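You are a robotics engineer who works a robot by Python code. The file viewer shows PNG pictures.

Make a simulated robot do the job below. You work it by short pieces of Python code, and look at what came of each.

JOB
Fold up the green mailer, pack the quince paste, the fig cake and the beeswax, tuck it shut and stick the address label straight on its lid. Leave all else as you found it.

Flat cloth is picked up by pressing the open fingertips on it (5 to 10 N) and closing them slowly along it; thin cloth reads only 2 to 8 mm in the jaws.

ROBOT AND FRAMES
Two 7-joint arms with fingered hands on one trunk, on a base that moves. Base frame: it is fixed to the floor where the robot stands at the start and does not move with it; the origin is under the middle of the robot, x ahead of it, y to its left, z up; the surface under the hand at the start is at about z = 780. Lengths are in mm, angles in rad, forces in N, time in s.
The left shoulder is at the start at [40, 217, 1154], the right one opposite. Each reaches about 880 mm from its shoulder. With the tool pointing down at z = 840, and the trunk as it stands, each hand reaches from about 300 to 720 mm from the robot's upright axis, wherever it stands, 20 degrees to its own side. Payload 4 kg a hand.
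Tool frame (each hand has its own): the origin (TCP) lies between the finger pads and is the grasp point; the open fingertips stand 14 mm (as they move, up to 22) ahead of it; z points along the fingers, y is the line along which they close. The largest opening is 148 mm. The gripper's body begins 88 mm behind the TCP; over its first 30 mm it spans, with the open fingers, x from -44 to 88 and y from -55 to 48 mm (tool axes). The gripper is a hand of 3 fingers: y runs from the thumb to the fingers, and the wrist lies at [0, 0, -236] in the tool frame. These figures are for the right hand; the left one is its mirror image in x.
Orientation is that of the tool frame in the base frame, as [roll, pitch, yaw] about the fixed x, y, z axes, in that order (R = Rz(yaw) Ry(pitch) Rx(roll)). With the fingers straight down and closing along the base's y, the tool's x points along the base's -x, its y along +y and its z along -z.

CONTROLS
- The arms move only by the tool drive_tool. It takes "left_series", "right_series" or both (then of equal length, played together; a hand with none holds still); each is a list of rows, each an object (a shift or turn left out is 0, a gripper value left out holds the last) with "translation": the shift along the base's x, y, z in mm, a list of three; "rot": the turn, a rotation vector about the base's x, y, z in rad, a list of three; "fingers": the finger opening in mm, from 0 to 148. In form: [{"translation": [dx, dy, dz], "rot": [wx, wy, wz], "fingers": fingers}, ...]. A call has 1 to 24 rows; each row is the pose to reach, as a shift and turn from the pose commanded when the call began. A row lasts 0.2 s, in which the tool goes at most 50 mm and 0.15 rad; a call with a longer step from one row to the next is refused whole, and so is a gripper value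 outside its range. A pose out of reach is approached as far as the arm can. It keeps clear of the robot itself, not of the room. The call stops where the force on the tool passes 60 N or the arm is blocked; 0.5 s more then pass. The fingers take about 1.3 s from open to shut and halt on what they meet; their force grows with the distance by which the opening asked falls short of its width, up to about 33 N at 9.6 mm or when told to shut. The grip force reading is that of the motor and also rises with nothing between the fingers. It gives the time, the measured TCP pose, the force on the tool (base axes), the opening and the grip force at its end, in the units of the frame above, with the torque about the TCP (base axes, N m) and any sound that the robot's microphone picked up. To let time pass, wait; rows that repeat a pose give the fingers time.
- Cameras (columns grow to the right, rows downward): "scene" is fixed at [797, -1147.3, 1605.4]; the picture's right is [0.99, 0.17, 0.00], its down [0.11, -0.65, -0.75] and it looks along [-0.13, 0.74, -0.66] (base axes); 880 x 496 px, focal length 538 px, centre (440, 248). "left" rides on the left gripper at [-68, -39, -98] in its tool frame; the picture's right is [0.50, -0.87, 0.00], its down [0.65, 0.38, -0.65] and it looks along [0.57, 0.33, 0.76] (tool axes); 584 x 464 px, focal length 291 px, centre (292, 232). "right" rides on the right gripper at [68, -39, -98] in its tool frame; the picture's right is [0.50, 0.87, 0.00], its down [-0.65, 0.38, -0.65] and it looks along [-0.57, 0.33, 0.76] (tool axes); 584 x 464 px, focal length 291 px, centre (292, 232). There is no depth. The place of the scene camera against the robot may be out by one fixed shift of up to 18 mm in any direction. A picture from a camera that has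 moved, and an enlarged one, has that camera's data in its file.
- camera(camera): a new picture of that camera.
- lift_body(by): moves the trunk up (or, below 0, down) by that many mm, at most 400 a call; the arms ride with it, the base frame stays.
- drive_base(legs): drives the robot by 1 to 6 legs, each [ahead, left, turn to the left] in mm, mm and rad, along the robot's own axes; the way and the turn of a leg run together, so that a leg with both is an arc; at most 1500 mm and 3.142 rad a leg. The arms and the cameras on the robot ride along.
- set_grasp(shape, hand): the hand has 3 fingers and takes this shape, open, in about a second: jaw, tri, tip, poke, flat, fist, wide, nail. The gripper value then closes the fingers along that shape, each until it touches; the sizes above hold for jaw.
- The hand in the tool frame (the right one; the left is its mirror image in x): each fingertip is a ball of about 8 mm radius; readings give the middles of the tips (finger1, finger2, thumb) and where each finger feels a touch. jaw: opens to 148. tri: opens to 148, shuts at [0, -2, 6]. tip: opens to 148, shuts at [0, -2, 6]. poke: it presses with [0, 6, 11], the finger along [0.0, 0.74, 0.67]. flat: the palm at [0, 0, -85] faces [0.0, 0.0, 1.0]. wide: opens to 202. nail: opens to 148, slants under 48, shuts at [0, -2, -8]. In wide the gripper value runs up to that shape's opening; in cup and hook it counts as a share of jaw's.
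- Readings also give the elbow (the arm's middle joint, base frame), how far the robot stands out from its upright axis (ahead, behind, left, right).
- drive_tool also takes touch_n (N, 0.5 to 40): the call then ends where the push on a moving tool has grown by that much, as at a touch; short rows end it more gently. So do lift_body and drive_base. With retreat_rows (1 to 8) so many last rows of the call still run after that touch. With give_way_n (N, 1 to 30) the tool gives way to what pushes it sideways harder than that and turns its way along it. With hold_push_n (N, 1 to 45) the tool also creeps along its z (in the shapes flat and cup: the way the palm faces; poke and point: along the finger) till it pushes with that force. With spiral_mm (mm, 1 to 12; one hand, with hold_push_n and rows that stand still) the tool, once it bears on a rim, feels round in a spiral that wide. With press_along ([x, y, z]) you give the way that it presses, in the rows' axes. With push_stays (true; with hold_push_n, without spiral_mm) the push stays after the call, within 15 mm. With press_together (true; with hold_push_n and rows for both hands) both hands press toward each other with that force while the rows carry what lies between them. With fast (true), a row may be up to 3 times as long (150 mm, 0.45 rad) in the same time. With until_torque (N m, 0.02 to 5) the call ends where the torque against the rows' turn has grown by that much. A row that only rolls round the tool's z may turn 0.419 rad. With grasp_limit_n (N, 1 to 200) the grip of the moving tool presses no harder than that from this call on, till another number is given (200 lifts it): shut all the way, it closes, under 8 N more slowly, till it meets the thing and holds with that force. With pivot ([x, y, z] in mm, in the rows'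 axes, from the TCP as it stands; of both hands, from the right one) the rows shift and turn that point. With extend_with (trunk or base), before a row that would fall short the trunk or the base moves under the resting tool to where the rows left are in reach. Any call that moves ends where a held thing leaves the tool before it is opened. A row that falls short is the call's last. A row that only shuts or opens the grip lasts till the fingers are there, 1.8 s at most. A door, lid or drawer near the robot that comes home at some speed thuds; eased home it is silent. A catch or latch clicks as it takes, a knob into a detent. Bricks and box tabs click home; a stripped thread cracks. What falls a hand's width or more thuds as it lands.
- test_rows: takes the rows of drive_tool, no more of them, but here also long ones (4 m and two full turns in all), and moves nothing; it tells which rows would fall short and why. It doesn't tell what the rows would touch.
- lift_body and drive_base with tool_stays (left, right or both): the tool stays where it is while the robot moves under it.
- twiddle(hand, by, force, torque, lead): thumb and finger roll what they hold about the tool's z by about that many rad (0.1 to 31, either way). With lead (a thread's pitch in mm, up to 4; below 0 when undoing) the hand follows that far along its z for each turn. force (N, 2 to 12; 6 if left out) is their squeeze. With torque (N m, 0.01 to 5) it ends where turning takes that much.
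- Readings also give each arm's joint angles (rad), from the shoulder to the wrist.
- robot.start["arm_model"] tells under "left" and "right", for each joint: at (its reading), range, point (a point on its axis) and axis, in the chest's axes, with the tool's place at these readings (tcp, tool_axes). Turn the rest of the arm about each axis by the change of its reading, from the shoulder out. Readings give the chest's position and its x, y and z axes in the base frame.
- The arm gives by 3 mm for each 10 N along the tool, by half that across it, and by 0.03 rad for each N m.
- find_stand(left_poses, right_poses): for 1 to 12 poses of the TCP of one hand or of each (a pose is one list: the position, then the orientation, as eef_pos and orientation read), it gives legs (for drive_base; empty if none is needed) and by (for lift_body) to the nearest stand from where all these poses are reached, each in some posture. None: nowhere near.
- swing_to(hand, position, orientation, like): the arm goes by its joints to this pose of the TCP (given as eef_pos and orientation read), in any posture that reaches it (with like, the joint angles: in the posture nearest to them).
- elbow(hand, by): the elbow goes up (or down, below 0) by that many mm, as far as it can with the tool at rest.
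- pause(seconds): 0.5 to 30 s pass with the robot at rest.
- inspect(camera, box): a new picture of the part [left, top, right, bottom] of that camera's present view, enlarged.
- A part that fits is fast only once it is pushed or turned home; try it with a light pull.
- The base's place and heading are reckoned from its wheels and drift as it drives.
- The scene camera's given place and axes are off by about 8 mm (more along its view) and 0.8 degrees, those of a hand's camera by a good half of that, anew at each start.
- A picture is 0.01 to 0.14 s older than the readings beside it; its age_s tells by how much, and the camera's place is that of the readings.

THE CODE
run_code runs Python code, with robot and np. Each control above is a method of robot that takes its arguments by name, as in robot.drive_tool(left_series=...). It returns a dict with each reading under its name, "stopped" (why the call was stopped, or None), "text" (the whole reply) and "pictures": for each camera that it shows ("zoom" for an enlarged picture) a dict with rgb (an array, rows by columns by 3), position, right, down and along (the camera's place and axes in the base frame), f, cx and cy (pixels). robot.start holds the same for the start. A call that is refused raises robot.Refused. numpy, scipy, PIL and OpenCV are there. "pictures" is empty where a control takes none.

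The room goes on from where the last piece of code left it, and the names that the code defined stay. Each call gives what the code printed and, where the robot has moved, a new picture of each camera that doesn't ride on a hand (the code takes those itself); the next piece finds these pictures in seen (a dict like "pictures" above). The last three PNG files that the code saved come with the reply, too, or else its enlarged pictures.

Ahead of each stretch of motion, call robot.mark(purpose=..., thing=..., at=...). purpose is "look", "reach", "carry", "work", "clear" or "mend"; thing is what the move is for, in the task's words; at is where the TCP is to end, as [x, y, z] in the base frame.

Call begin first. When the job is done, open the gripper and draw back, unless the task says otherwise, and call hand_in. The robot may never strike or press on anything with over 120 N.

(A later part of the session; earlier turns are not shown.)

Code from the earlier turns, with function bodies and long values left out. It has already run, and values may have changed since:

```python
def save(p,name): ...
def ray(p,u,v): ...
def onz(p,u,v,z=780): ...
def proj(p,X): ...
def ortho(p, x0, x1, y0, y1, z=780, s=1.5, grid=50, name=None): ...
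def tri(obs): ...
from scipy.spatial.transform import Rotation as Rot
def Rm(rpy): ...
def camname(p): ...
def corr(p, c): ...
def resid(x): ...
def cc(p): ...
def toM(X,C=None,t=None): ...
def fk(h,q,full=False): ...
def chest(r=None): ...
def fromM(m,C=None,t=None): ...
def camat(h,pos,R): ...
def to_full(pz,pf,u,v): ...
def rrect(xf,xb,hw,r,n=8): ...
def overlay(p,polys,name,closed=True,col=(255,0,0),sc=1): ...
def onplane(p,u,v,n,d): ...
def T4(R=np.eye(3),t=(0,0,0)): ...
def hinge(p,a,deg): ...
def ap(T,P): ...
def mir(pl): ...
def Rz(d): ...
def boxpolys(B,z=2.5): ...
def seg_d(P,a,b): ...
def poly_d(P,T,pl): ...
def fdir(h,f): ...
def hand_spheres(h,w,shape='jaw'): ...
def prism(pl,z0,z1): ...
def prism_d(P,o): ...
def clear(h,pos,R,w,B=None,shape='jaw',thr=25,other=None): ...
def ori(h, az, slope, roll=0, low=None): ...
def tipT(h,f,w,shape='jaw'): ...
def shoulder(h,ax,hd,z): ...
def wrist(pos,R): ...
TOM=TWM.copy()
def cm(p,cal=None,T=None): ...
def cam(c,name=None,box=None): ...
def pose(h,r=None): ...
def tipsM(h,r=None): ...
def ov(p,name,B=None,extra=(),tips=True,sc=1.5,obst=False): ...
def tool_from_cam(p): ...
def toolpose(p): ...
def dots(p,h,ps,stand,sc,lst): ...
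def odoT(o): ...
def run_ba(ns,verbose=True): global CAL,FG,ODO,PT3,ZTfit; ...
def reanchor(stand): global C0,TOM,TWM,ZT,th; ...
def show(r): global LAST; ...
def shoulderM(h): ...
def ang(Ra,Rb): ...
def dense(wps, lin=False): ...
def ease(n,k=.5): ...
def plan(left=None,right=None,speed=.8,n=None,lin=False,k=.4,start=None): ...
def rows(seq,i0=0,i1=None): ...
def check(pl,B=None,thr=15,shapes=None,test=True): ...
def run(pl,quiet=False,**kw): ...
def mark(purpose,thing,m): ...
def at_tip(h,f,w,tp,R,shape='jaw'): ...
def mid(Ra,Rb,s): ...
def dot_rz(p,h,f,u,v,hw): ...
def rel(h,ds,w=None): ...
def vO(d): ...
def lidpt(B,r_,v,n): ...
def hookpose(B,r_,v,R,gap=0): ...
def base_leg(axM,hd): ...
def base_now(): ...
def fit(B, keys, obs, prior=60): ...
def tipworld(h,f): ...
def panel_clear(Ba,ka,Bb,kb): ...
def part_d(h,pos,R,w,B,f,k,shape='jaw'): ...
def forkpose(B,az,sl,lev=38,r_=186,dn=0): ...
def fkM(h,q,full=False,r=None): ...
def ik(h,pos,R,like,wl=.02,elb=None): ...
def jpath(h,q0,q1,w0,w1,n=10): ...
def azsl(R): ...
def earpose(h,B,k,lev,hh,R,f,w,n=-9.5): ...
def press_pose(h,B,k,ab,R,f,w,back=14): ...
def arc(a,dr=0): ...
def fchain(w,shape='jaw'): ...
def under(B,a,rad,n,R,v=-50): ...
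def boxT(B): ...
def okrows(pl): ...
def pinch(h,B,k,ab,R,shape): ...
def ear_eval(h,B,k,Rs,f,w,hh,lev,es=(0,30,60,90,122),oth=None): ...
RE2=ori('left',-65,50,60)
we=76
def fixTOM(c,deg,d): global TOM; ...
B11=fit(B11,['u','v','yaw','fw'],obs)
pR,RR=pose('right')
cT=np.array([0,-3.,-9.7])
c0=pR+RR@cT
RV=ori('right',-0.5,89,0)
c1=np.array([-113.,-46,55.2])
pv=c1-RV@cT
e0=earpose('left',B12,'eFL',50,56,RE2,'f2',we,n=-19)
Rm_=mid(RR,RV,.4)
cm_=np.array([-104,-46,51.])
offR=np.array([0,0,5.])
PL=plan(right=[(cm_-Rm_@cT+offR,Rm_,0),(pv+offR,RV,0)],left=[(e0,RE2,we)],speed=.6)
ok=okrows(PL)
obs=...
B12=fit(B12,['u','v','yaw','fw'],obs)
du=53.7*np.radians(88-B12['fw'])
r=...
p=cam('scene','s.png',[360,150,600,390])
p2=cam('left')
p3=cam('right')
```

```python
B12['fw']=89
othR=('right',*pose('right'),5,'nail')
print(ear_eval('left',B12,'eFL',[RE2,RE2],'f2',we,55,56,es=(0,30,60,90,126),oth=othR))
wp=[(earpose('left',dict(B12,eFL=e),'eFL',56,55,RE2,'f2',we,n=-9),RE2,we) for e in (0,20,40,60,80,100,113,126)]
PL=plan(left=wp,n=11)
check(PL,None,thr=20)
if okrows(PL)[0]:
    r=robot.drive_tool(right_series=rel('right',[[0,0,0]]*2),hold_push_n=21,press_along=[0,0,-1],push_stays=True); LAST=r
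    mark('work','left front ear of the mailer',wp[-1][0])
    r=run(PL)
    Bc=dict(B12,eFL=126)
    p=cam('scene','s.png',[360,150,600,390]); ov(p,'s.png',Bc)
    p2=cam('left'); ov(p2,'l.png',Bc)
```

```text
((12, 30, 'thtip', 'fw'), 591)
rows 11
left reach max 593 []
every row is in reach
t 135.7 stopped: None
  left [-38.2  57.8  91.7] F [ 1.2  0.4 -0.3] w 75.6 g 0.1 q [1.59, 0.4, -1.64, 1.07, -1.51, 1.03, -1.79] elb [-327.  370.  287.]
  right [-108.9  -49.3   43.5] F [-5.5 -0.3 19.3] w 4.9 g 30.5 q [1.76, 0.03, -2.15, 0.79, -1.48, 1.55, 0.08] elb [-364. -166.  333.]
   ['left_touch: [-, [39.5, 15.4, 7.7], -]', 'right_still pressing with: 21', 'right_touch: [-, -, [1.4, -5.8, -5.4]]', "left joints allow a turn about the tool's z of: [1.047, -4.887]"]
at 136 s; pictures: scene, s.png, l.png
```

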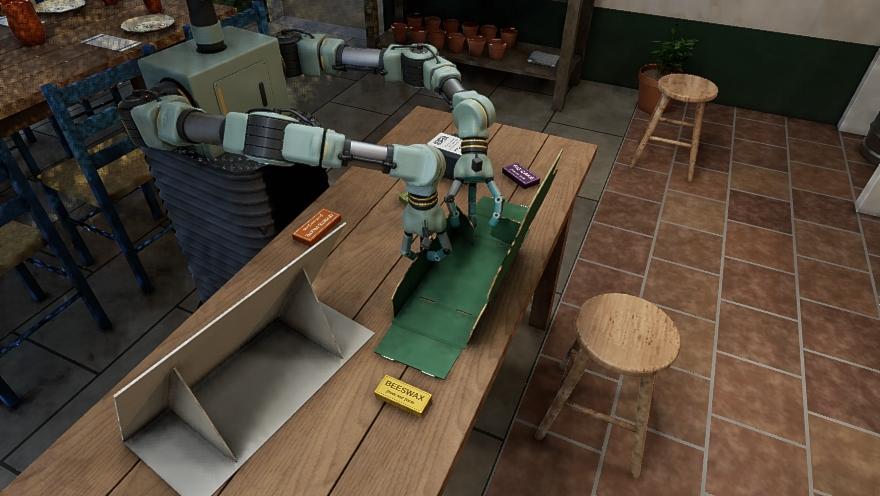

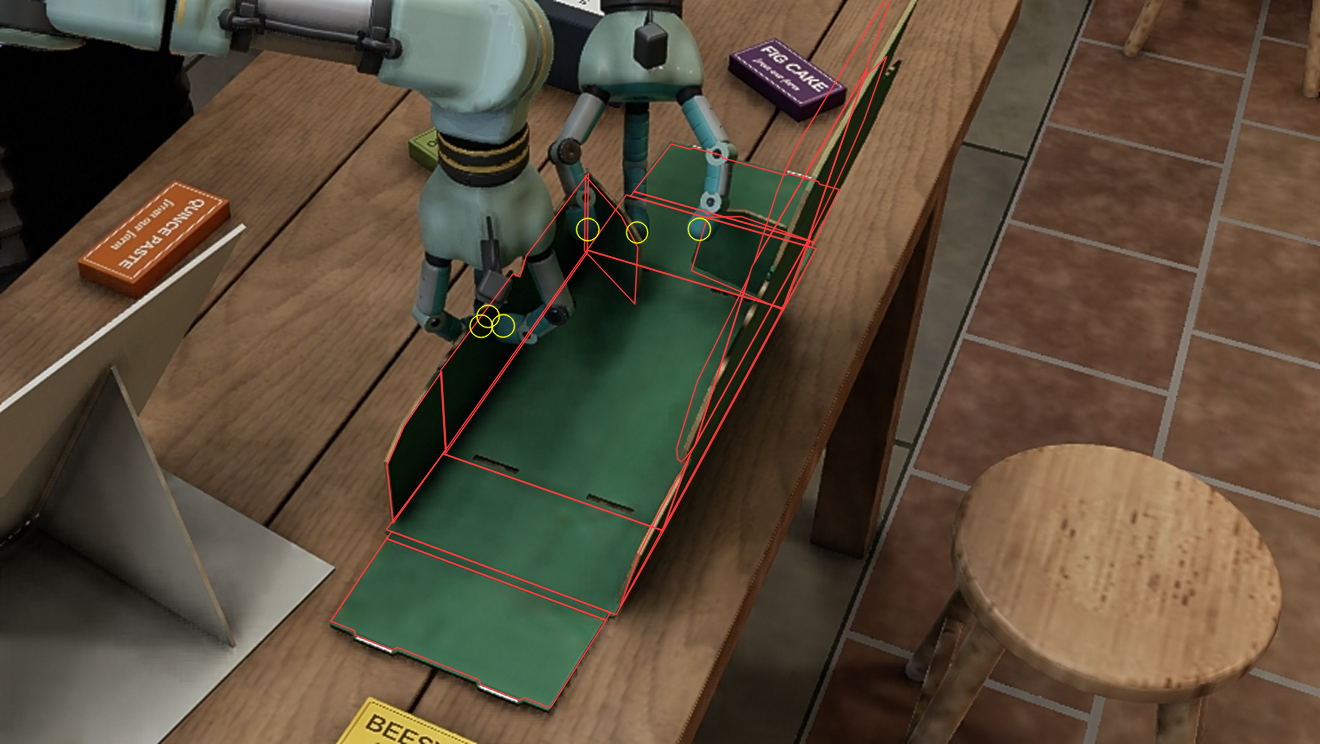

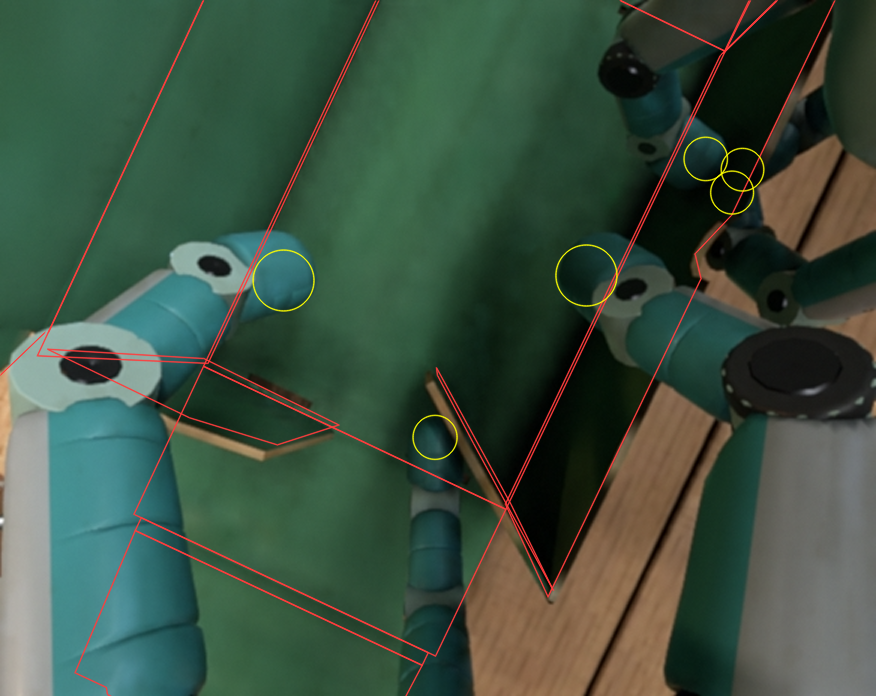

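```python
B13=dict(B12,eFL=89,eBL=89,bw=81)
def Rx_(d): return Rot.from_euler('x',d,degrees=True).as_matrix()
def sideB(B,S,a,phi,fr=.5): return dict(B,**{'s'+S:a,'p'+S:phi*fr,'i'+S:phi*(1-fr)})
def rollpose(h,B,S,uc,r_,R,w,n=-9,f='f2'):
    sg=1 if S=='L' else -1
    return at_tip(h,f,w,ap(boxT(B)['i'+S],[uc,sg*(211.5+r_),n]),R)
def Rfin(tilt,s=74): return Rx_(-tilt)@ori('left',-0.6,s,30)
R0=ori('left',-62,50,60)
print(np.degrees(ang(R0,Rfin(22))),np.degrees(ang(Rfin(22),Rfin(0))))
def steps(R0):
    Rm1=Rfin(22)
    return [(6,0,-40,62,R0,76),(30,0,-40,60,mid(R0,Rm1,.1),76),(60,0,-40,58,mid(R0,Rm1,.3),76),(90,0,-40,56,mid(R0,Rm1,.5),78),
      (90,30,-40,56,mid(R0,Rm1,.68),80),(90,60,-40,56,mid(R0,Rm1,.86),84),(90,90,-40,56,Rm1,86),(90,115,-38,56,Rfin(17),84),(90,135,-33,56,Rfin(11),70),(90,155,-25,56,Rfin(5),46),(90,170,-18,56,Rfin(1),26),(90,180,-12,56,Rfin(0),13)]
for a,phi,uc,r_,R,w in steps(R0):
    Bs=sideB(B13,'L',a,phi); pos=rollpose('left',Bs,'L',uc,r_,R,w)
    tp={f:ap(np.linalg.inv(boxT(Bs)['base']),pos+R@tipT('left',f,w)).round() for f in ('f1','f2','th')}
    print(a,phi,pos.round(),round(np.linalg.norm(wrist(pos,R)-shoulderM('left'))),tp,[c for c in clear('left',pos,R,w,Bs,'jaw',14,othR) if not(c[1]=='f2tip' and c[2]=='iL')][:5])
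```

```text
93.83550424170039 21.999999999999993
6 0 [-44. 235.  41.] 578 {'f1': array([ 20., 246.,  51.]), 'f2': array([-40., 274.,   7.]), 'th': array([-50., 208.,  51.])} [(-9, 'f2', 'iL'), (-2, 'f2tip', 'table')]
30 0 [-38. 222. 100.] 575 {'f1': array([ 27., 240., 106.]), 'f2': array([-40., 257.,  66.]), 'th': array([-37., 192., 113.])} [(-2, 'f2', 'iL')]
60 0 [-27. 180. 153.] 581 {'f1': array([ 34., 211., 151.]), 'f2': array([-40., 206., 122.]), 'th': array([-12., 149., 170.])} [(-5, 'f1tip', 'iL')]
90 0 [-20. 120. 171.] 594 {'f1': array([ 35., 162., 161.]), 'f2': array([-40., 134., 145.]), 'th': array([ 11.,  90., 191.])} []
90 30 [-17. 101. 162.] 604 {'f1': array([ 29., 150., 146.]), 'f2': array([-40., 103., 143.]), 'th': array([ 27.,  75., 182.])} []
90 60 [-16.  87. 138.] 611 {'f1': array([ 17., 142., 117.]), 'f2': array([-40.,  77., 125.]), 'th': array([ 40.,  69., 157.])} []
90 90 [-20.  82. 105.] 614 {'f1': array([  3., 139.,  80.]), 'f2': array([-40.,  63.,  97.]), 'th': array([ 45.,  72., 120.])} [(4, 'f1tip', 'pL'), (4, 'f1tip', 'sL'), (10, 'f1tip', 'iL'), (12, 'f1tip', 'eBL')]
90 115 [-18.  81.  81.] 619 {'f1': array([  4., 138.,  61.]), 'f2': array([-38.,  63.,  72.]), 'th': array([45., 70., 95.])} [(4, 'f1tip', 'sL'), (8, 'f1tip', 'eBL'), (8, 'f1tip', 'eFL'), (13, 'f1', 'pL')]
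90 135 [-19.  83.  64.] 623 {'f1': array([  3., 136.,  50.]), 'f2': array([-33.,  71.,  53.]), 'th': array([39., 74., 73.])} [(1, 'f1tip', 'sL'), (6, 'f1tip', 'eBL'), (6, 'f1tip', 'eFL'), (12, 'thtip', 'iL')]
90 155 [-21.  89.  49.] 626 {'f1': array([  1., 131.,  41.]), 'f2': array([-25.,  84.,  37.]), 'th': array([27., 85., 52.])} [(-3, 'f1tip', 'sL'), (1, 'f1tip', 'eFL'), (3, 'f1tip', 'eBL'), (5, 'thtip', 'iL')]
90 170 [-22.  96.  40.] 628 {'f1': array([ -0., 129.,  34.]), 'f2': array([-18.,  97.,  29.]), 'th': array([17., 97., 39.])} [(-6, 'f1tip', 'sL'), (-2, 'f1tip', 'eFL'), (2, 'f1tip', 'eBL'), (2, 'thtip', 'iL'), (9, 'f1tip', 'iL')]
90 180 [-22. 102.  35.] 628 {'f1': array([  0., 128.,  29.]), 'f2': array([-12., 106.,  26.]), 'th': array([ 12., 106.,  33.])} [(-6, 'f1tip', 'sL'), (-2, 'f1tip', 'eFL'), (0, 'f1tip', 'eBL'), (0, 'thtip', 'iL'), (1, 'f1tip', 'iL')]
at 136 s; pictures: none, as the robot has not moved
```

```python
def solve_w(h,B,S,uc,r_,R,vt,fo='f1'):
    sg=1 if S=='L' else -1; Ti=np.linalg.inv(boxT(B)['base'])
    ws=np.arange(0,130,1.); e=[abs(sg*ap(Ti,rollpose(h,B,S,uc,r_,R,w)+R@tipT(h,fo,w))[1]-vt) for w in ws]
    return float(ws[np.argmin(e)])
def rollsteps(h,B,S,R0,Rf,sch,u0=-42):
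    Rm1=Rf(22); out=[]
    for a,phi,uc,r_,R,w,vt in [(8,0,u0,63,R0,76,0),(30,0,u0,60,mid(R0,Rm1,sch[0]),76,0),(50,0,u0,59,mid(R0,Rm1,sch[1]),76,0),(70,0,u0,58,mid(R0,Rm1,sch[2]),76,0),(90,0,u0,57,mid(R0,Rm1,sch[3]),78,0),
      (90,22,u0,56,mid(R0,Rm1,sch[4]),80,0),(90,45,u0,56,mid(R0,Rm1,sch[5]),84,0),(90,68,u0,56,mid(R0,Rm1,sch[6]),88,0),(90,90,u0,56,Rm1,0,143),(90,112,u0+2,56,Rf(18),0,139),(90,133,-35,56,Rf(12),0,136),(90,152,-29,56,Rf(6),0,135),(90,168,-23,56,Rf(2),0,134.5),(90,178,-19,56,Rf(0),0,134)]:
        Bs=sideB(B,S,a,phi)
        if vt: w=solve_w(h,Bs,S,uc,r_,R,vt)
        out.append((rollpose(h,Bs,S,uc,r_,R,w),R,w,Bs))
    return out
Rf=lambda t:Rfin(t,71)
ST=rollsteps('left',B13,'L',R0,Rf,(.03,.1,.22,.4,.56,.72,.87))
for pos,R,w,Bs in ST:
    tp={f:ap(np.linalg.inv(boxT(Bs)['base']),pos+R@tipT('left',f,w)).round() for f in ('f1','f2','th')}
    print(Bs['sL'],Bs['pL']*2,w,round(np.linalg.norm(wrist(pos,R)-shoulderM('left'))),tp,[c for c in clear('left',pos,R,w,Bs,'jaw',16,othR) if not(c[1]=='f2tip' and c[2]=='iL') and not (c[1]=='f1tip' and c[2][0]=='e')][:5])
PL=plan(left=[s[:3] for s in ST],n=24); print(okrows(PL))
```

```text
8 0.0 76 576 {'f1': array([ 18., 247.,  56.]), 'f2': array([-42., 274.,  12.]), 'th': array([-52., 209.,  56.])} [(-8, 'f2', 'iL'), (3, 'f2tip', 'table')]
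30 0.0 76 571 {'f1': array([ 20., 233., 109.]), 'f2': array([-42., 257.,  66.]), 'th': array([-48., 192., 111.])} [(-1, 'f2', 'iL')]
50 0.0 76 571 {'f1': array([ 25., 209., 147.]), 'f2': array([-42., 226., 107.]), 'th': array([-39., 162., 154.])} []
70 0.0 76 575 {'f1': array([ 30., 180., 169.]), 'f2': array([-42., 184., 135.]), 'th': array([-24., 123., 183.])} [(0, 'f1tip', 'iL')]
90 0.0 78 584 {'f1': array([ 34., 151., 170.]), 'f2': array([-42., 135., 146.]), 'th': array([ -3.,  83., 195.])} []
90 22.0 80 590 {'f1': array([ 32., 147., 159.]), 'f2': array([-42., 111., 145.]), 'th': array([ 15.,  72., 192.])} []
90 45.0 84 596 {'f1': array([ 26., 143., 139.]), 'f2': array([-42.,  89., 135.]), 'th': array([ 30.,  66., 178.])} []
90 68.0 88 600 {'f1': array([ 15., 141., 111.]), 'f2': array([-42.,  72., 119.]), 'th': array([ 40.,  66., 154.])} []
90 90.0 91.0 601 {'f1': array([  2., 143.,  82.]), 'f2': array([-42.,  63.,  97.]), 'th': array([ 46.,  74., 126.])} [(9, 'f1tip', 'pL'), (9, 'f1tip', 'sL'), (14, 'f1tip', 'iL')]
90 112.0 85.0 604 {'f1': array([  1., 139.,  65.]), 'f2': array([-40.,  62.,  75.]), 'th': array([ 43.,  71., 102.])} [(4, 'f1tip', 'sL'), (12, 'f1', 'pL')]
90 133.0 71.0 609 {'f1': array([  1., 136.,  53.]), 'f2': array([-35.,  69.,  54.]), 'th': array([36., 75., 78.])} [(1, 'f1tip', 'sL'), (14, 'thtip', 'iL'), (15, 'f2', 'fw')]
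90 152.0 54.0 613 {'f1': array([ -0., 135.,  44.]), 'f2': array([-29.,  82.,  39.]), 'th': array([28., 84., 59.])} [(0, 'f1tip', 'sL'), (8, 'thtip', 'iL'), (11, 'f2', 'fw')]
90 168.0 36.0 614 {'f1': array([ -2., 134.,  36.]), 'f2': array([-23.,  95.,  30.]), 'th': array([20., 96., 45.])} [(0, 'f1tip', 'sL'), (3, 'thtip', 'iL'), (11, 'f2', 'fw')]
90 178.0 23.0 613 {'f1': array([ -3., 134.,  32.]), 'f2': array([-19., 105.,  27.]), 'th': array([ 13., 105.,  38.])} [(-1, 'f1tip', 'sL'), (1, 'thtip', 'iL'), (7, 'f2tip', 'eFL'), (7, 'thtip', 'eBL'), (8, 'f1tip', 'iL')]
(True, 'every row is in reach')
at 136 s; pictures: scene
```

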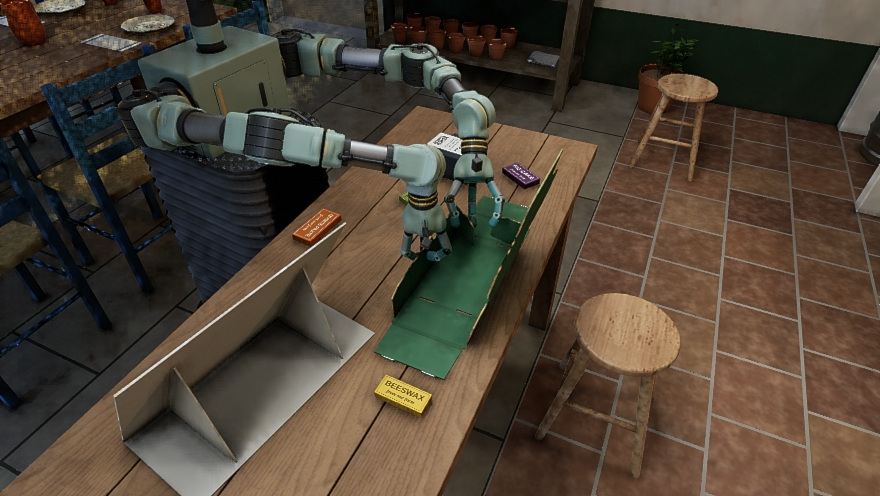

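```python
def pitched(B,d):
    # box turned up about its back crease
    c=ap(boxT(dict(B,pitch=0,z=0))['base'],[82,0,0]); Bp=dict(B,pitch=d,z=0); c2=ap(boxT(Bp)['base'],[82,0,0])
    return dict(Bp,u=Bp['u']+c[0]-c2[0],v=Bp['v']+c[1]-c2[1],z=c[2]-c2[2])
Bp=pitched(dict(B13,fw=79),13.5); Bp['u']-=3
ws=90
pre=at_tip('left','f2',ws,np.r_[ap(boxT(B13)['base'],[-42,309,0])[:2],11.5],R0)
l1=(earpose('left',dict(B12,eFL=100),'eFL',56,56,RE2,'f2',we,n=-9),RE2,we)
l2=(earpose('left',dict(B12,eFL=78),'eFL',56,57,RE2,'f2',we,n=-14),RE2,we)
l3=(np.array([pre[0]+3,205,92]),R0,84)
l4=(pre+[0,-6,26],R0,ws)
PL=plan(left=[l1,l2,l3,l4,(pre,R0,ws)],n=11)
pR,RR=pose('right')
cp=ap(boxT(Bp)['fw'],[-82-53,-38,1.5]); c0=ap(boxT(B13)['fw'],[-82-53,-38,1.5]); print(c0,cp)
d=cp-c0+[0,0,10]
fr=np.r_[np.zeros(5),ease(7,.7)]
PL['right']=[(pR+d*s,RR,0) for s in fr]
Bs=[pitched(B13,13.5*max(0,(s*d[2]-10)/(d[2]-10))) for s in fr]
for i in range(3): Bs[i]=dict(Bs[i],eFL=130)
check(PL,Bs,thr=16)
for i,(p_,R,w) in enumerate(PL['left']): print(i,p_,round(w),clear('left',p_,R,w,Bs[i],'jaw',16,othR)[:3])
```

```text
[-104.5  -48.6   54.5] [-99.3 -48.7  92.7]
rows 11
left reach max 593 [((2, 11), ('f2tip', 'table')), ((5, 0), ('f2tip', 'eFL')), ((5, 10), ('f2tip', 'iL')), ((15, 3), ('f1tip', 'eBL'))]
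right reach max 630 [((-9, 7), ('thtip', 'fw')), ((-9, 9), ('th', 'fw')), ((-3, 6), ('f1tip', 'fw')), ((-3, 6), ('f2tip', 'fw'))]
every row is in reach
0 [-38.2  57.8  91.7] 76 [(5, 'f2tip', 'eFL')]
1 [-33.7  72.2  92.3] 76 []
2 [-33.9  90.3  93. ] 76 []
3 [-38.1 111.5  93.6] 76 [(15, 'f1tip', 'eBL')]
4 [-38.8 135.1  93.4] 78 []
5 [-39.2 160.1  93.1] 80 []
6 [-39.5 185.4  92.6] 82 []
7 [-40.2 210.2  91.7] 85 []
8 [-41.7 237.   87.1] 87 []
9 [-42.9 256.3  79.2] 89 [(9, 'f2tip', 'iL')]
10 [-43.  263.2  67.1] 90 [(5, 'f2tip', 'iL')]
11 [-43.  265.5  50.2] 90 [(2, 'f2tip', 'table'), (16, 'f2tip', 'iL')]
at 136 s; pictures: scene
```

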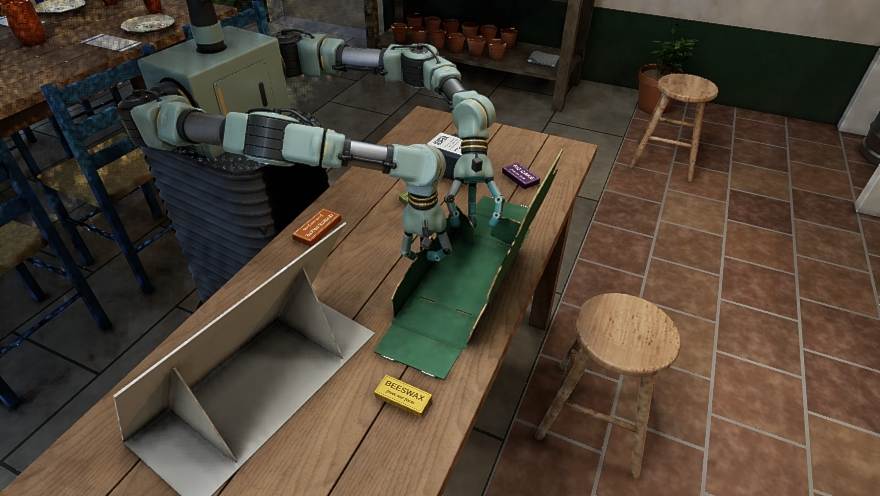

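```python
pre=at_tip('left','f2',ws,np.r_[ap(boxT(B13)['base'],[-42,314,0])[:2],13],R0)
l3=(np.array([pre[0]+3,210,96]),R0,84); l4=(pre+[0,-3,30],R0,ws)
PL=plan(left=[l1,l2,l3,l4,(pre,R0,ws)],n=11); PL['right']=[(pR+d*s,RR,0) for s in fr]
check(PL,Bs,thr=14,test=False)
if okrows(PL)[0]:
    mark('reach','left side wall of the mailer',pre)
    r=run(PL); print(tipsM('left'),tipsM('right'))
    p=cam('scene','s.png',[360,150,600,390]); ov(p,'s.png',Bp)
    p2=cam('left'); ov(p2,'l.png',Bp); p3=cam('right'); ov(p3,'r.png',Bp)
```

```text
rows 11
left reach max 593 [((4, 11), ('f2tip', 'table')), ((5, 0), ('f2tip', 'eFL')), ((12, 10), ('f2tip', 'iL'))]
right reach max 630 [((-9, 7), ('thtip', 'fw')), ((-9, 9), ('th', 'fw')), ((-3, 6), ('f1tip', 'fw')), ((-3, 6), ('f2tip', 'fw'))]
t 139.2 stopped: None
  left [-42.7 270.9  51.6] F [0.1 0.3 0.2] w 89.2 g 0.0 q [1.49, 0.79, -1.57, 1.15, -1.42, 1.1, -2.15] elb [-382.  501.  259.]
  right [-103.4  -48.8   80.4] F [ 0.2 -0.4  0. ] w 4.0 g 30.2 q [1.81, 0.01, -2.16, 0.72, -1.46, 1.65, -0.01] elb [-368. -156.  351.]
   ['right_touch: [-, -, [1.2, -5.9, -3.8]]', "left joints allow a turn about the tool's z of: [0.698, -5.585]", "right joints allow a turn about the tool's z of: [2.967, -2.967]"]
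{'f1': array([  7.8, 270.3,  63.5]), 'f2': array([-59.6, 302.1,  13. ]), 'th': array([-72.5, 228.3,  63.9])} {'f1': array([-106.3,  -53.8,   89.6]), 'f2': array([-106.3,  -43.7,   89.5]), 'th': array([-92.3, -49.4,  90.2])}
at 139 s; pictures: scene, s.png, l.png, r.png
```

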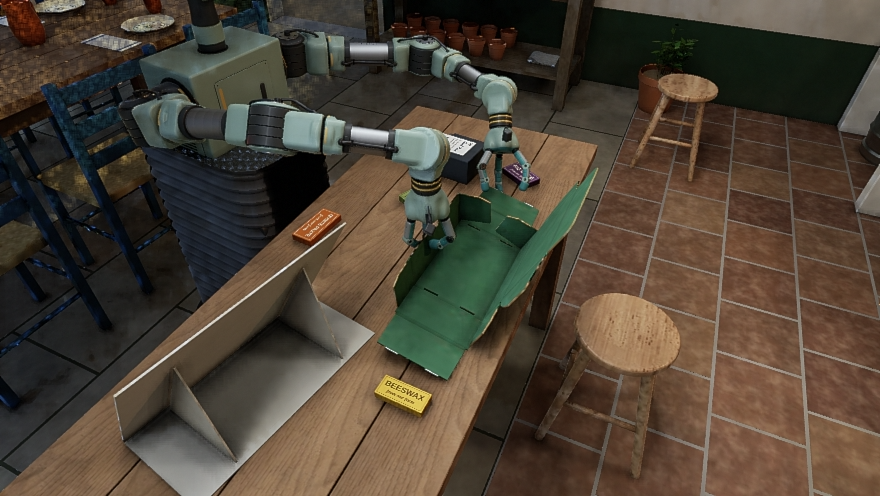

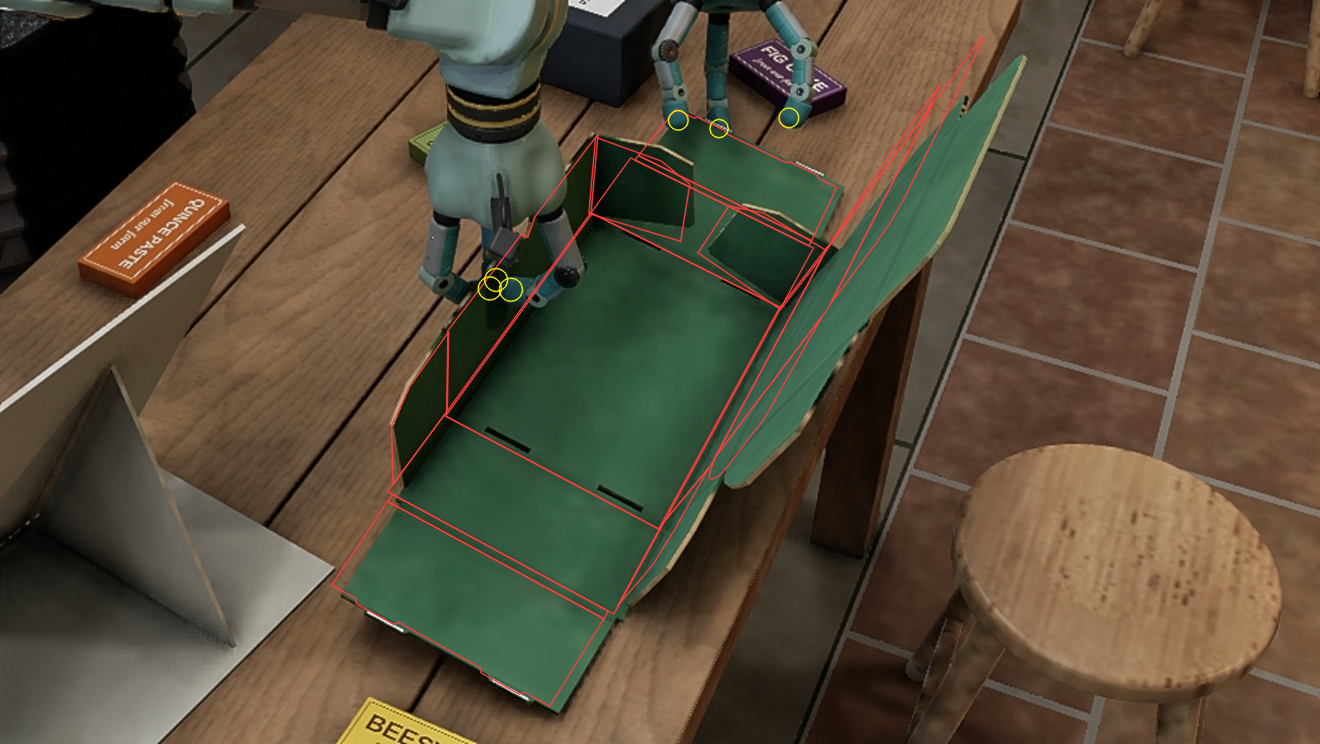

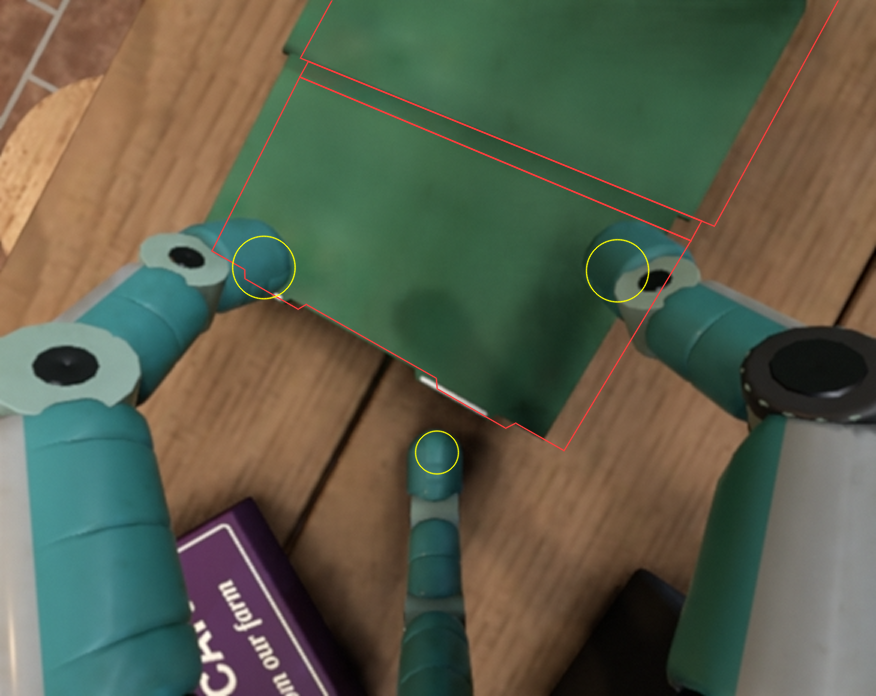

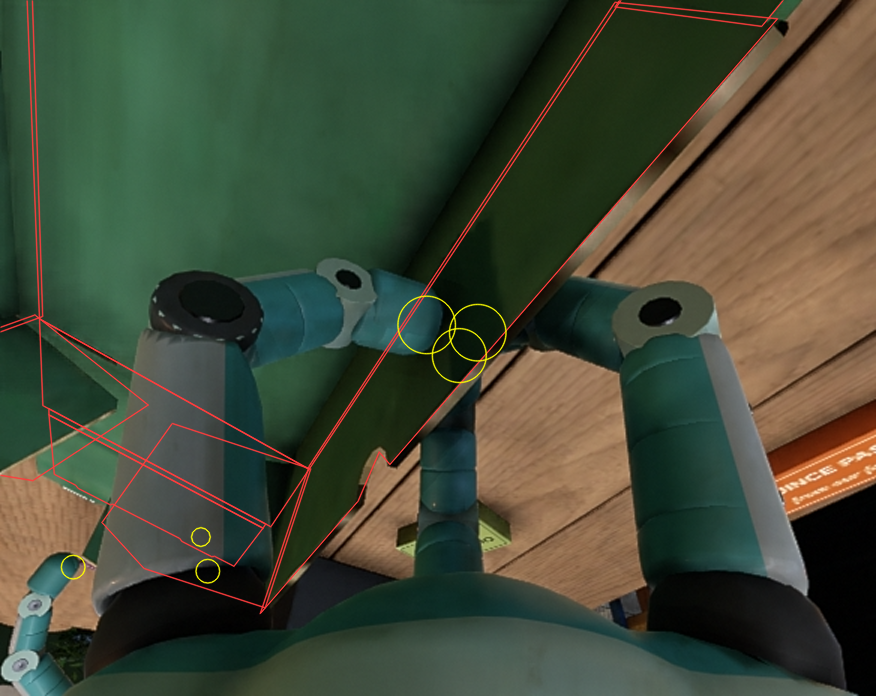

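```python
obs=[(p,1.5,'iR',(-75,-288),(341,596)),(p,1.5,'iR',(75,-288),(560,711)),(p,1.5,'iL',(75,288),(843,187)),(p,1.5,'eFR',(-141.5,-198),(391,425)),(p,1.5,'eFR',(-86,-197),(403,487)),(p2,1.5,'iL',(-75,288),(545,437)),(p2,1.5,'sL',(82,204.5),(284,52)),(p2,1.5,'sL',(-82,204.5),(697,220)),(p2,1.5,'sL',(-82,124),(803,13)),(p3,1.5,'fw',(-160,-122),(782,20)),(p3,1.5,'fw',(-160,-11),(392,465))]
Bq=fit(Bp,['u','v','yaw','fw','pitch','z','roll'],obs)
obs=[(p,1.5,'eFL',(-86,197),(692,226)),(p,1.5,'eFL',(-141.5,198),(693,164)),(p,1.5,'eBL',(86,197),(708,253)),(p,1.5,'eBL',(141.5,198),(747,206)),(p,1.5,'bw',(161,122),(838,251))]
Bq=fit(Bq,['eFL','eBL','bw'],obs)
ent=at_tip('left','f2',ws,np.r_[ap(boxT(Bq)['base'],[-42,275,0])[:2],12.5],R0)
print(pose('left')[0],ent,clear('left',ent,R0,ws,Bq,'jaw',12))
```

```text
{'u': -14.9, 'v': -11.9, 'yaw': -0.4, 'fw': 74.1, 'pitch': 12.8, 'z': 18.9, 'roll': -0.3} res [  0.4  -4.2   1.   -1.3   0.1   2.1   0.9   0.9  -1.2   0.6   0.7   0.6
   1.7  -0.9  -2.8  -1.6   8.5 -13.5  -1.4   0.8   1.7  -2.4]
{'eFL': 77.3, 'eBL': 88.6, 'bw': 77.6} res [ 0.7 -0.5  1.9  1.1  0.4 -1.  -2.8  0.1  2.4 -0.3]
[-42.7 270.9  51.6] [-36.9 230.9  51.2] [(-6, 'f2', 'iL'), (4, 'f2tip', 'table')]
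at 139 s; pictures: none, as the robot has not moved
```

```python
B14=dict(B13,u=-26,v=-11.9,yaw=-0.4,fw=81,eFL=80,eBL=88,bw=78)
ent=at_tip('left','f2',ws,np.r_[ap(boxT(B14)['base'],[-40,273,0])[:2],13],R0)
pL,RL=pose('left'); pR,RR=pose('right')
c0=np.mean([tipsM('right')['th'],(tipsM('right')['f1']+tipsM('right')['f2'])/2],0)
c1=ap(boxT(B14)['fw'],[-82-52,-37,1.5]); d=c1-c0; d[1]=0; print(c0,c1)
sl=np.r_[0,ease(4,.6),np.ones(4)]; sr=np.r_[np.zeros(4),ease(5,.7)]
PL={'left':[(pL+(ent-pL)*s,R0,ws) for s in sl],'right':[(pR+d*s,RR,0) for s in sr]}
PL['left'][0]=(pL,RL,ws)
if okrows(PL)[0]:
    mark('reach','left side wall of the mailer',ent)
    r=run(PL)
    mark('work','front wall of the mailer, held down',pR+d)
    r=robot.drive_tool(right_series=rel('right',[[0,0,-2],[0,0,-4],[0,0,-5]]),hold_push_n=21,press_along=[0,0,-1],push_stays=True); show(r); print(tipsM('left'),tipsM('right'))
    Bc=sideB(B14,'L',10,0)
    p=cam('scene','s.png',[360,150,600,390]); ov(p,'s.png',Bc)
    p2=cam('left'); ov(p2,'l.png',Bc); p3=cam('right'); ov(p3,'r.png',Bc)
```

```text
[-99.3 -49.1  89.9] [-116.4  -48.3   52.9]
t 141.3 stopped: None
  left [-48.3 229.4  51. ] F [-0.9 -0.1 -0.9] w 89.7 g 0.0 q [1.55, 0.75, -1.67, 1.23, -1.4, 1.0, -2.0] elb [-373.  487.  268.]
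  right [-119.5  -48.    44.2] F [1.5 0.7 0.8] w 4.0 g 29.6 q [1.8, 0.07, -2.16, 0.91, -1.47, 1.51, 0.16] elb [-369. -179.  347.]
   ['left_touch: [-, [48.1, 29.3, -17.7], -]', 'right_touch: [-, -, [-3.2, -6.0, -3.5]]', "left joints allow a turn about the tool's z of: [0.873, -5.411]", "right joints allow a turn about the tool's z of: [2.793, -3.142]"]
t 142.3 stopped: None
  left [-50.  227.8  51.5] F [ 0.1  0.7 -0.2] w 88.9 g 0.1 q [1.54, 0.74, -1.67, 1.21, -1.39, 1.0, -2.01] elb [-369.  485.  269.]
  right [-119.4  -48.6   41.3] F [-4.5 -1.7 23.5] w 5.0 g 30.2 q [1.79, 0.07, -2.15, 0.91, -1.47, 1.5, 0.16] elb [-370. -178.  342.]
   ['right_still pressing with: 21', 'right_touch: [-, -, [-3.4, -5.1, -5.2]]', "right joints allow a turn about the tool's z of: [2.793, -3.142]"]
{'f1': array([  0.5, 227.2,  63.5]), 'f2': array([-66.8, 260.1,  13.9]), 'th': array([-79.8, 185.2,  63.8])} {'f1': array([-124. ,  -53.6,   49.7]), 'f2': array([-123.2,  -43.3,   50. ]), 'th': array([-108.7,  -48.3,   53.5])}
at 142 s; pictures: scene, s.png, l.png, r.png
```

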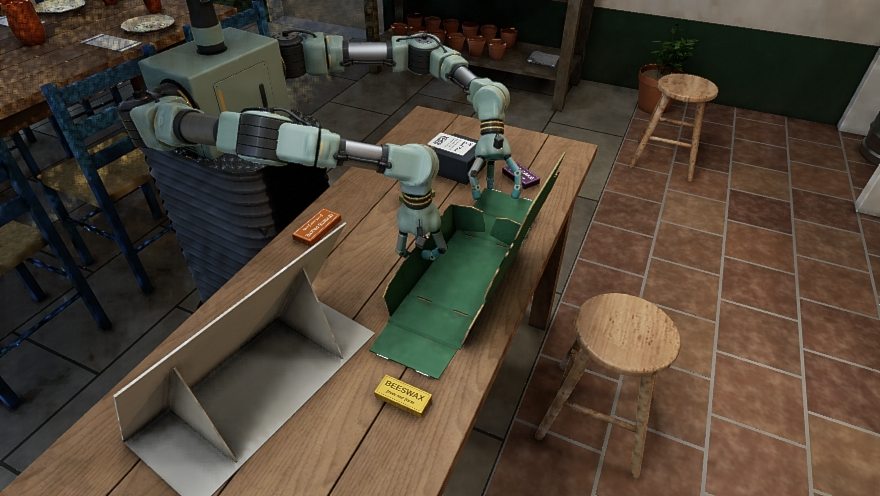

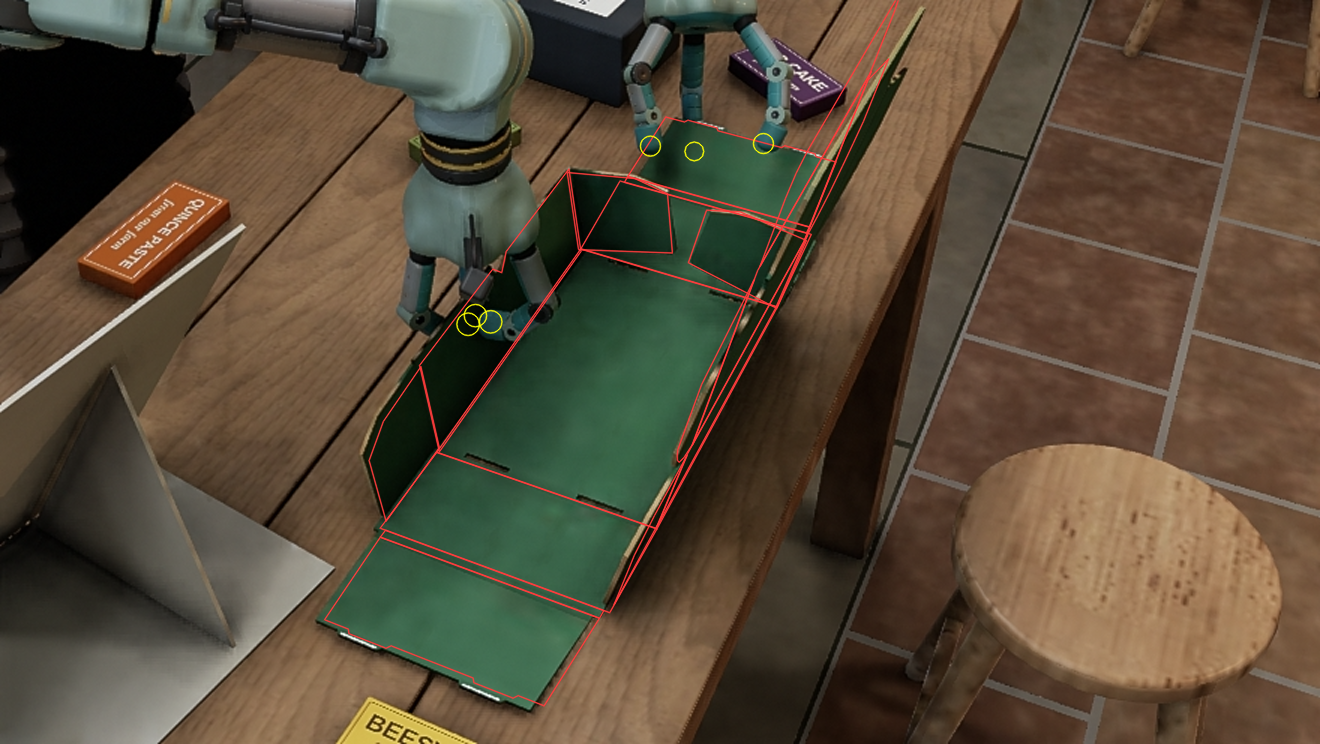

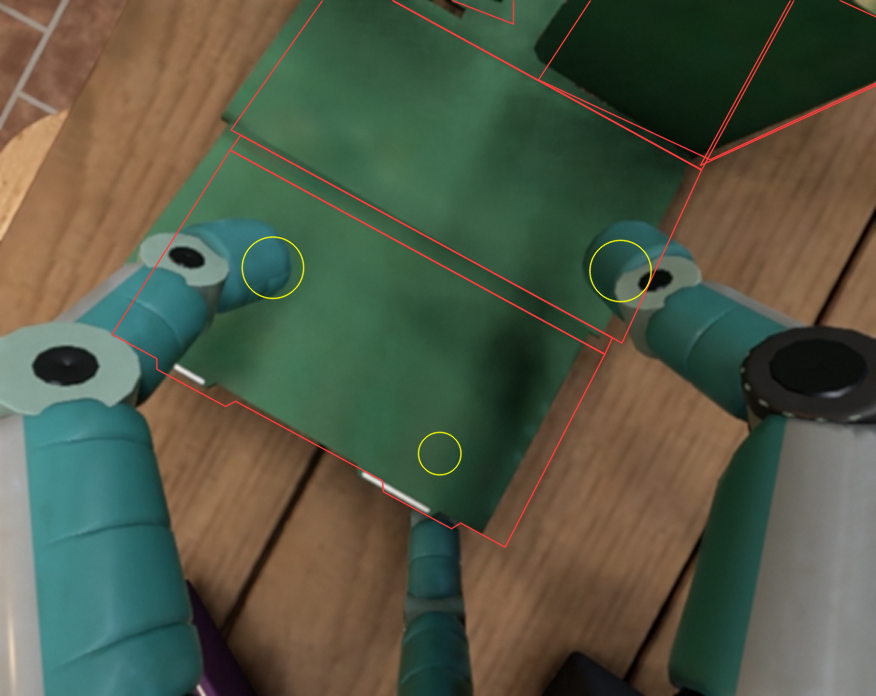

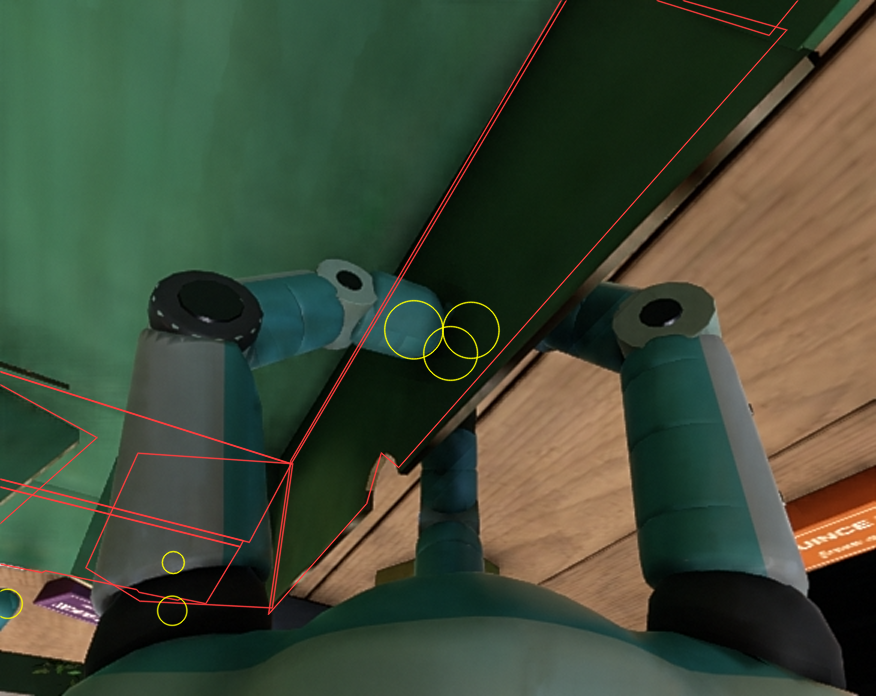

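```python
obs=[(p,1.5,'iR',(-75,-288),(318,622)),(p,1.5,'iR',(75,-288),(534,709)),(p,1.5,'iL',(-75,288),(672,120)),(p,1.5,'eFR',(-141.5,-198),(362,455)),(p,1.5,'eFR',(-86,-197),(381,517)),(p2,1.5,'iL',(-75,288),(483,531)),(p2,1.5,'sL',(82,204.5),(223,118)),(p2,1.5,'eFL',(-85,121),(694,155)),(p3,1.5,'fw',(-160,-122),(811,54)),(p3,1.5,'fw',(-160,-11),(402,471))]
B14=fit(Bc,['u','v','yaw','fw','sL'],obs)
obs=[(p,1.5,'eFL',(-86,197),(676,250)),(p,1.5,'eFL',(-141.5,198),(670,190)),(p2,1.5,'eFL',(-86,197),(537,55)),(p,1.5,'eBL',(86,197),(689,263)),(p,1.5,'eBL',(141.5,198),(708,210)),(p,1.5,'tuck',(390,90),(922,10))]
B14=fit(B14,['eFL','eBL','bw'],obs)
ov(p,'s.png',B14); ov(p2,'l.png',B14)
othR=('right',pose('right')[0]+[8,0,0],pose('right')[1],5,'nail')
def rollsteps(h,B,S,R0,Rf,sch,u0=-42):
    Rm1=Rf(22); out=[]
    for a,phi,uc,r_,R,w,vt in [(20,0,u0,62,R0,90,0),(35,0,u0,62,mid(R0,Rm1,sch[0]),92,0),(52,0,u0,63,mid(R0,Rm1,sch[1]),94,0),(70,0,u0,63,mid(R0,Rm1,sch[2]),94,0),(90,0,u0,61,mid(R0,Rm1,sch[3]),92,0),
      (90,22,u0,58,mid(R0,Rm1,sch[4]),90,0),(90,45,u0,56,mid(R0,Rm1,sch[5]),90,0),(90,68,u0,56,mid(R0,Rm1,sch[6]),90,0),(90,90,u0,56,Rm1,0,143),(90,112,u0+2,56,Rf(18),0,139),(90,133,-35,56,Rf(12),0,136),(90,152,-29,56,Rf(6),0,135),(90,168,-23,56,Rf(2),0,134.5),(90,178,-19,56,Rf(0),0,134)]:
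        Bs=sideB(B,S,a,phi)
        if vt: w=solve_w(h,Bs,S,uc,r_,R,vt)
        out.append((rollpose(h,Bs,S,uc,r_,R,w),R,w,Bs))
    return out
Rf=lambda t:Rz(B14['yaw']+.6)@Rfin(t,71)
ST=rollsteps('left',dict(B14,fw=88),'L',R0,Rf,(.03,.1,.22,.4,.56,.72,.87))
for a in range(40,91,5):
    i=np.interp(a,[20,35,52,70,90],range(5)); k=min(int(i),3); s=i-k
    R=mid(ST[k][1],ST[k+1][1],s); Bs=sideB(B14,'L',a,0); pos=rollpose('left',Bs,'L',-42,62.5,R,93)
    print(a,[c for c in clear('left',pos,R,93,Bs,'jaw',16,othR) if not(c[1]=='f2tip' and c[2]=='iL')][:3])
```

```text
{'u': -24.4, 'v': -14.0, 'yaw': -1.6, 'fw': 78.2, 'sL': 8.9} res [-0.3 -2.8  0.1 -0.9  1.1  1.5 -1.   1.9  0.1  1.7 -0.   0.3  0.3 -1.3
  4.2 -0.2 -2.4 -0.   3.8 -2.1]
{'eFL': 82.3, 'eBL': 90.0, 'bw': 75.5} res [-0.7  2.3 -2.2  2.3 -0.3  1.2  2.3  0.8  3.8  2.  -1.   1.5]
40 [(0, 'f2', 'iL')]
45 []
50 []
55 []
60 []
65 [(13, 'f1tip', 'iL')]
70 [(11, 'f1tip', 'iL')]
75 [(10, 'f1tip', 'iL')]
80 [(12, 'f1tip', 'iL')]
85 []
90 []
at 142 s; pictures: s.png, l.png
```

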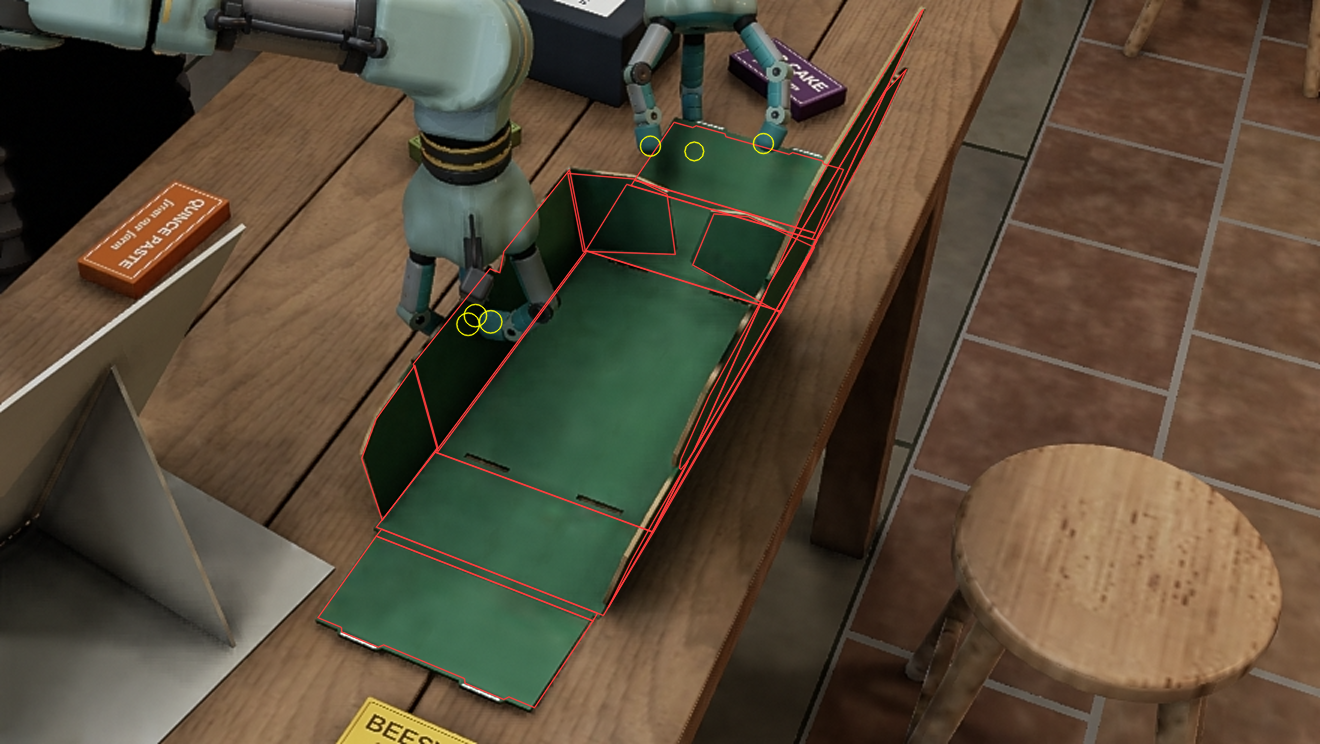

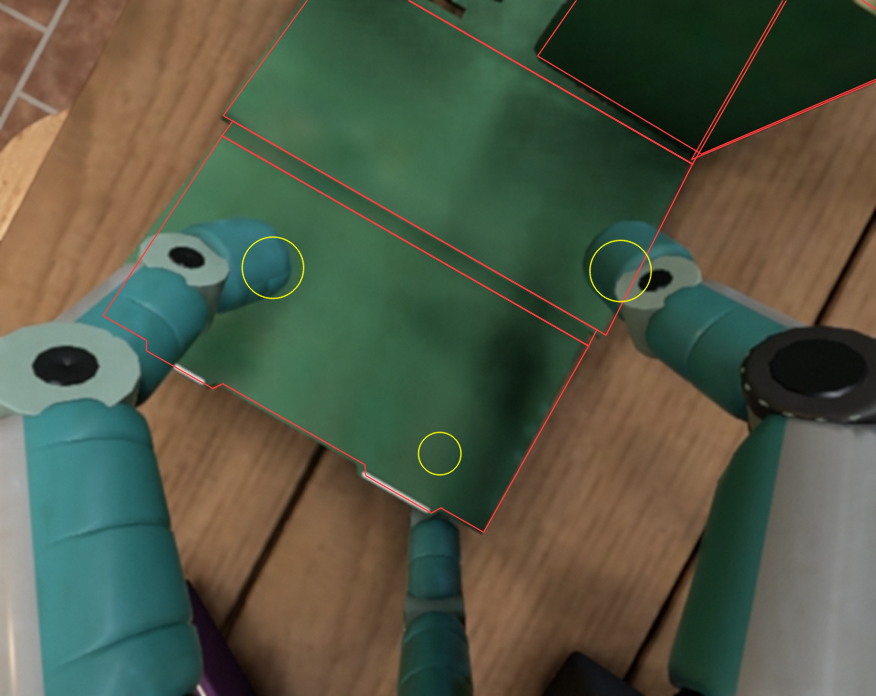

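```python
PL=plan(left=[s[:3] for s in ST[:6]],n=13,k=.3)
pR,RR=pose('right')
PL['right']=[(pR+np.array([9.,0,0])*s,RR,0) for s in np.r_[np.zeros(10),ease(4)]]
ok=okrows(PL); print(ok,len(PL['left']),len(PL['right']))
if ok[0] and len(PL['left'])==len(PL['right']):
    mark('work','left side wall of the mailer',ST[5][0])
    r=run(PL); print(tipsM('left'),tipsM('right'))
    Bc=ST[5][3]
    p=cam('scene','s.png',[360,150,600,390]); ov(p,'s.png',Bc)
    p2=cam('left'); ov(p2,'l.png',Bc); p3=cam('right'); ov(p3,'r.png',Bc)
```

```text
(True, 'every row is in reach') 14 14
t 145.5 stopped: None
  left [-15.5  98.2 176.9] F [0.6 1.4 0.8] w 90.2 g 0.1 q [1.81, 0.38, -1.77, 1.0, -1.52, 1.18, -0.83] elb [-329.  364.  355.]
  right [-113.5  -49.6   43.5] F [-7.9 -2.3 22.6] w 5.4 g 30.1 q [1.77, 0.04, -2.16, 0.81, -1.46, 1.54, 0.1] elb [-369. -166.  337.]
   ['left_touch: [-, [52.1, 24.8, 14.8], -]', 'right_touch: [-, -, [-3.1, -5.0, -5.8]]', "left joints allow a turn about the tool's z of: [2.094, -3.84]", "right joints allow a turn about the tool's z of: [2.967, -2.967]"]
{'f1': array([ 20.3, 134. , 165.4]), 'f2': array([-62.7,  98.6, 148.6]), 'th': array([  0.1,  53.1, 200.8])} {'f1': array([-118.1,  -54.6,   51.9]), 'f2': array([-117.3,  -44.3,   52.2]), 'th': array([-102.7,  -49.3,   55.7])}
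at 145 s; pictures: scene, s.png, l.png, r.png
```

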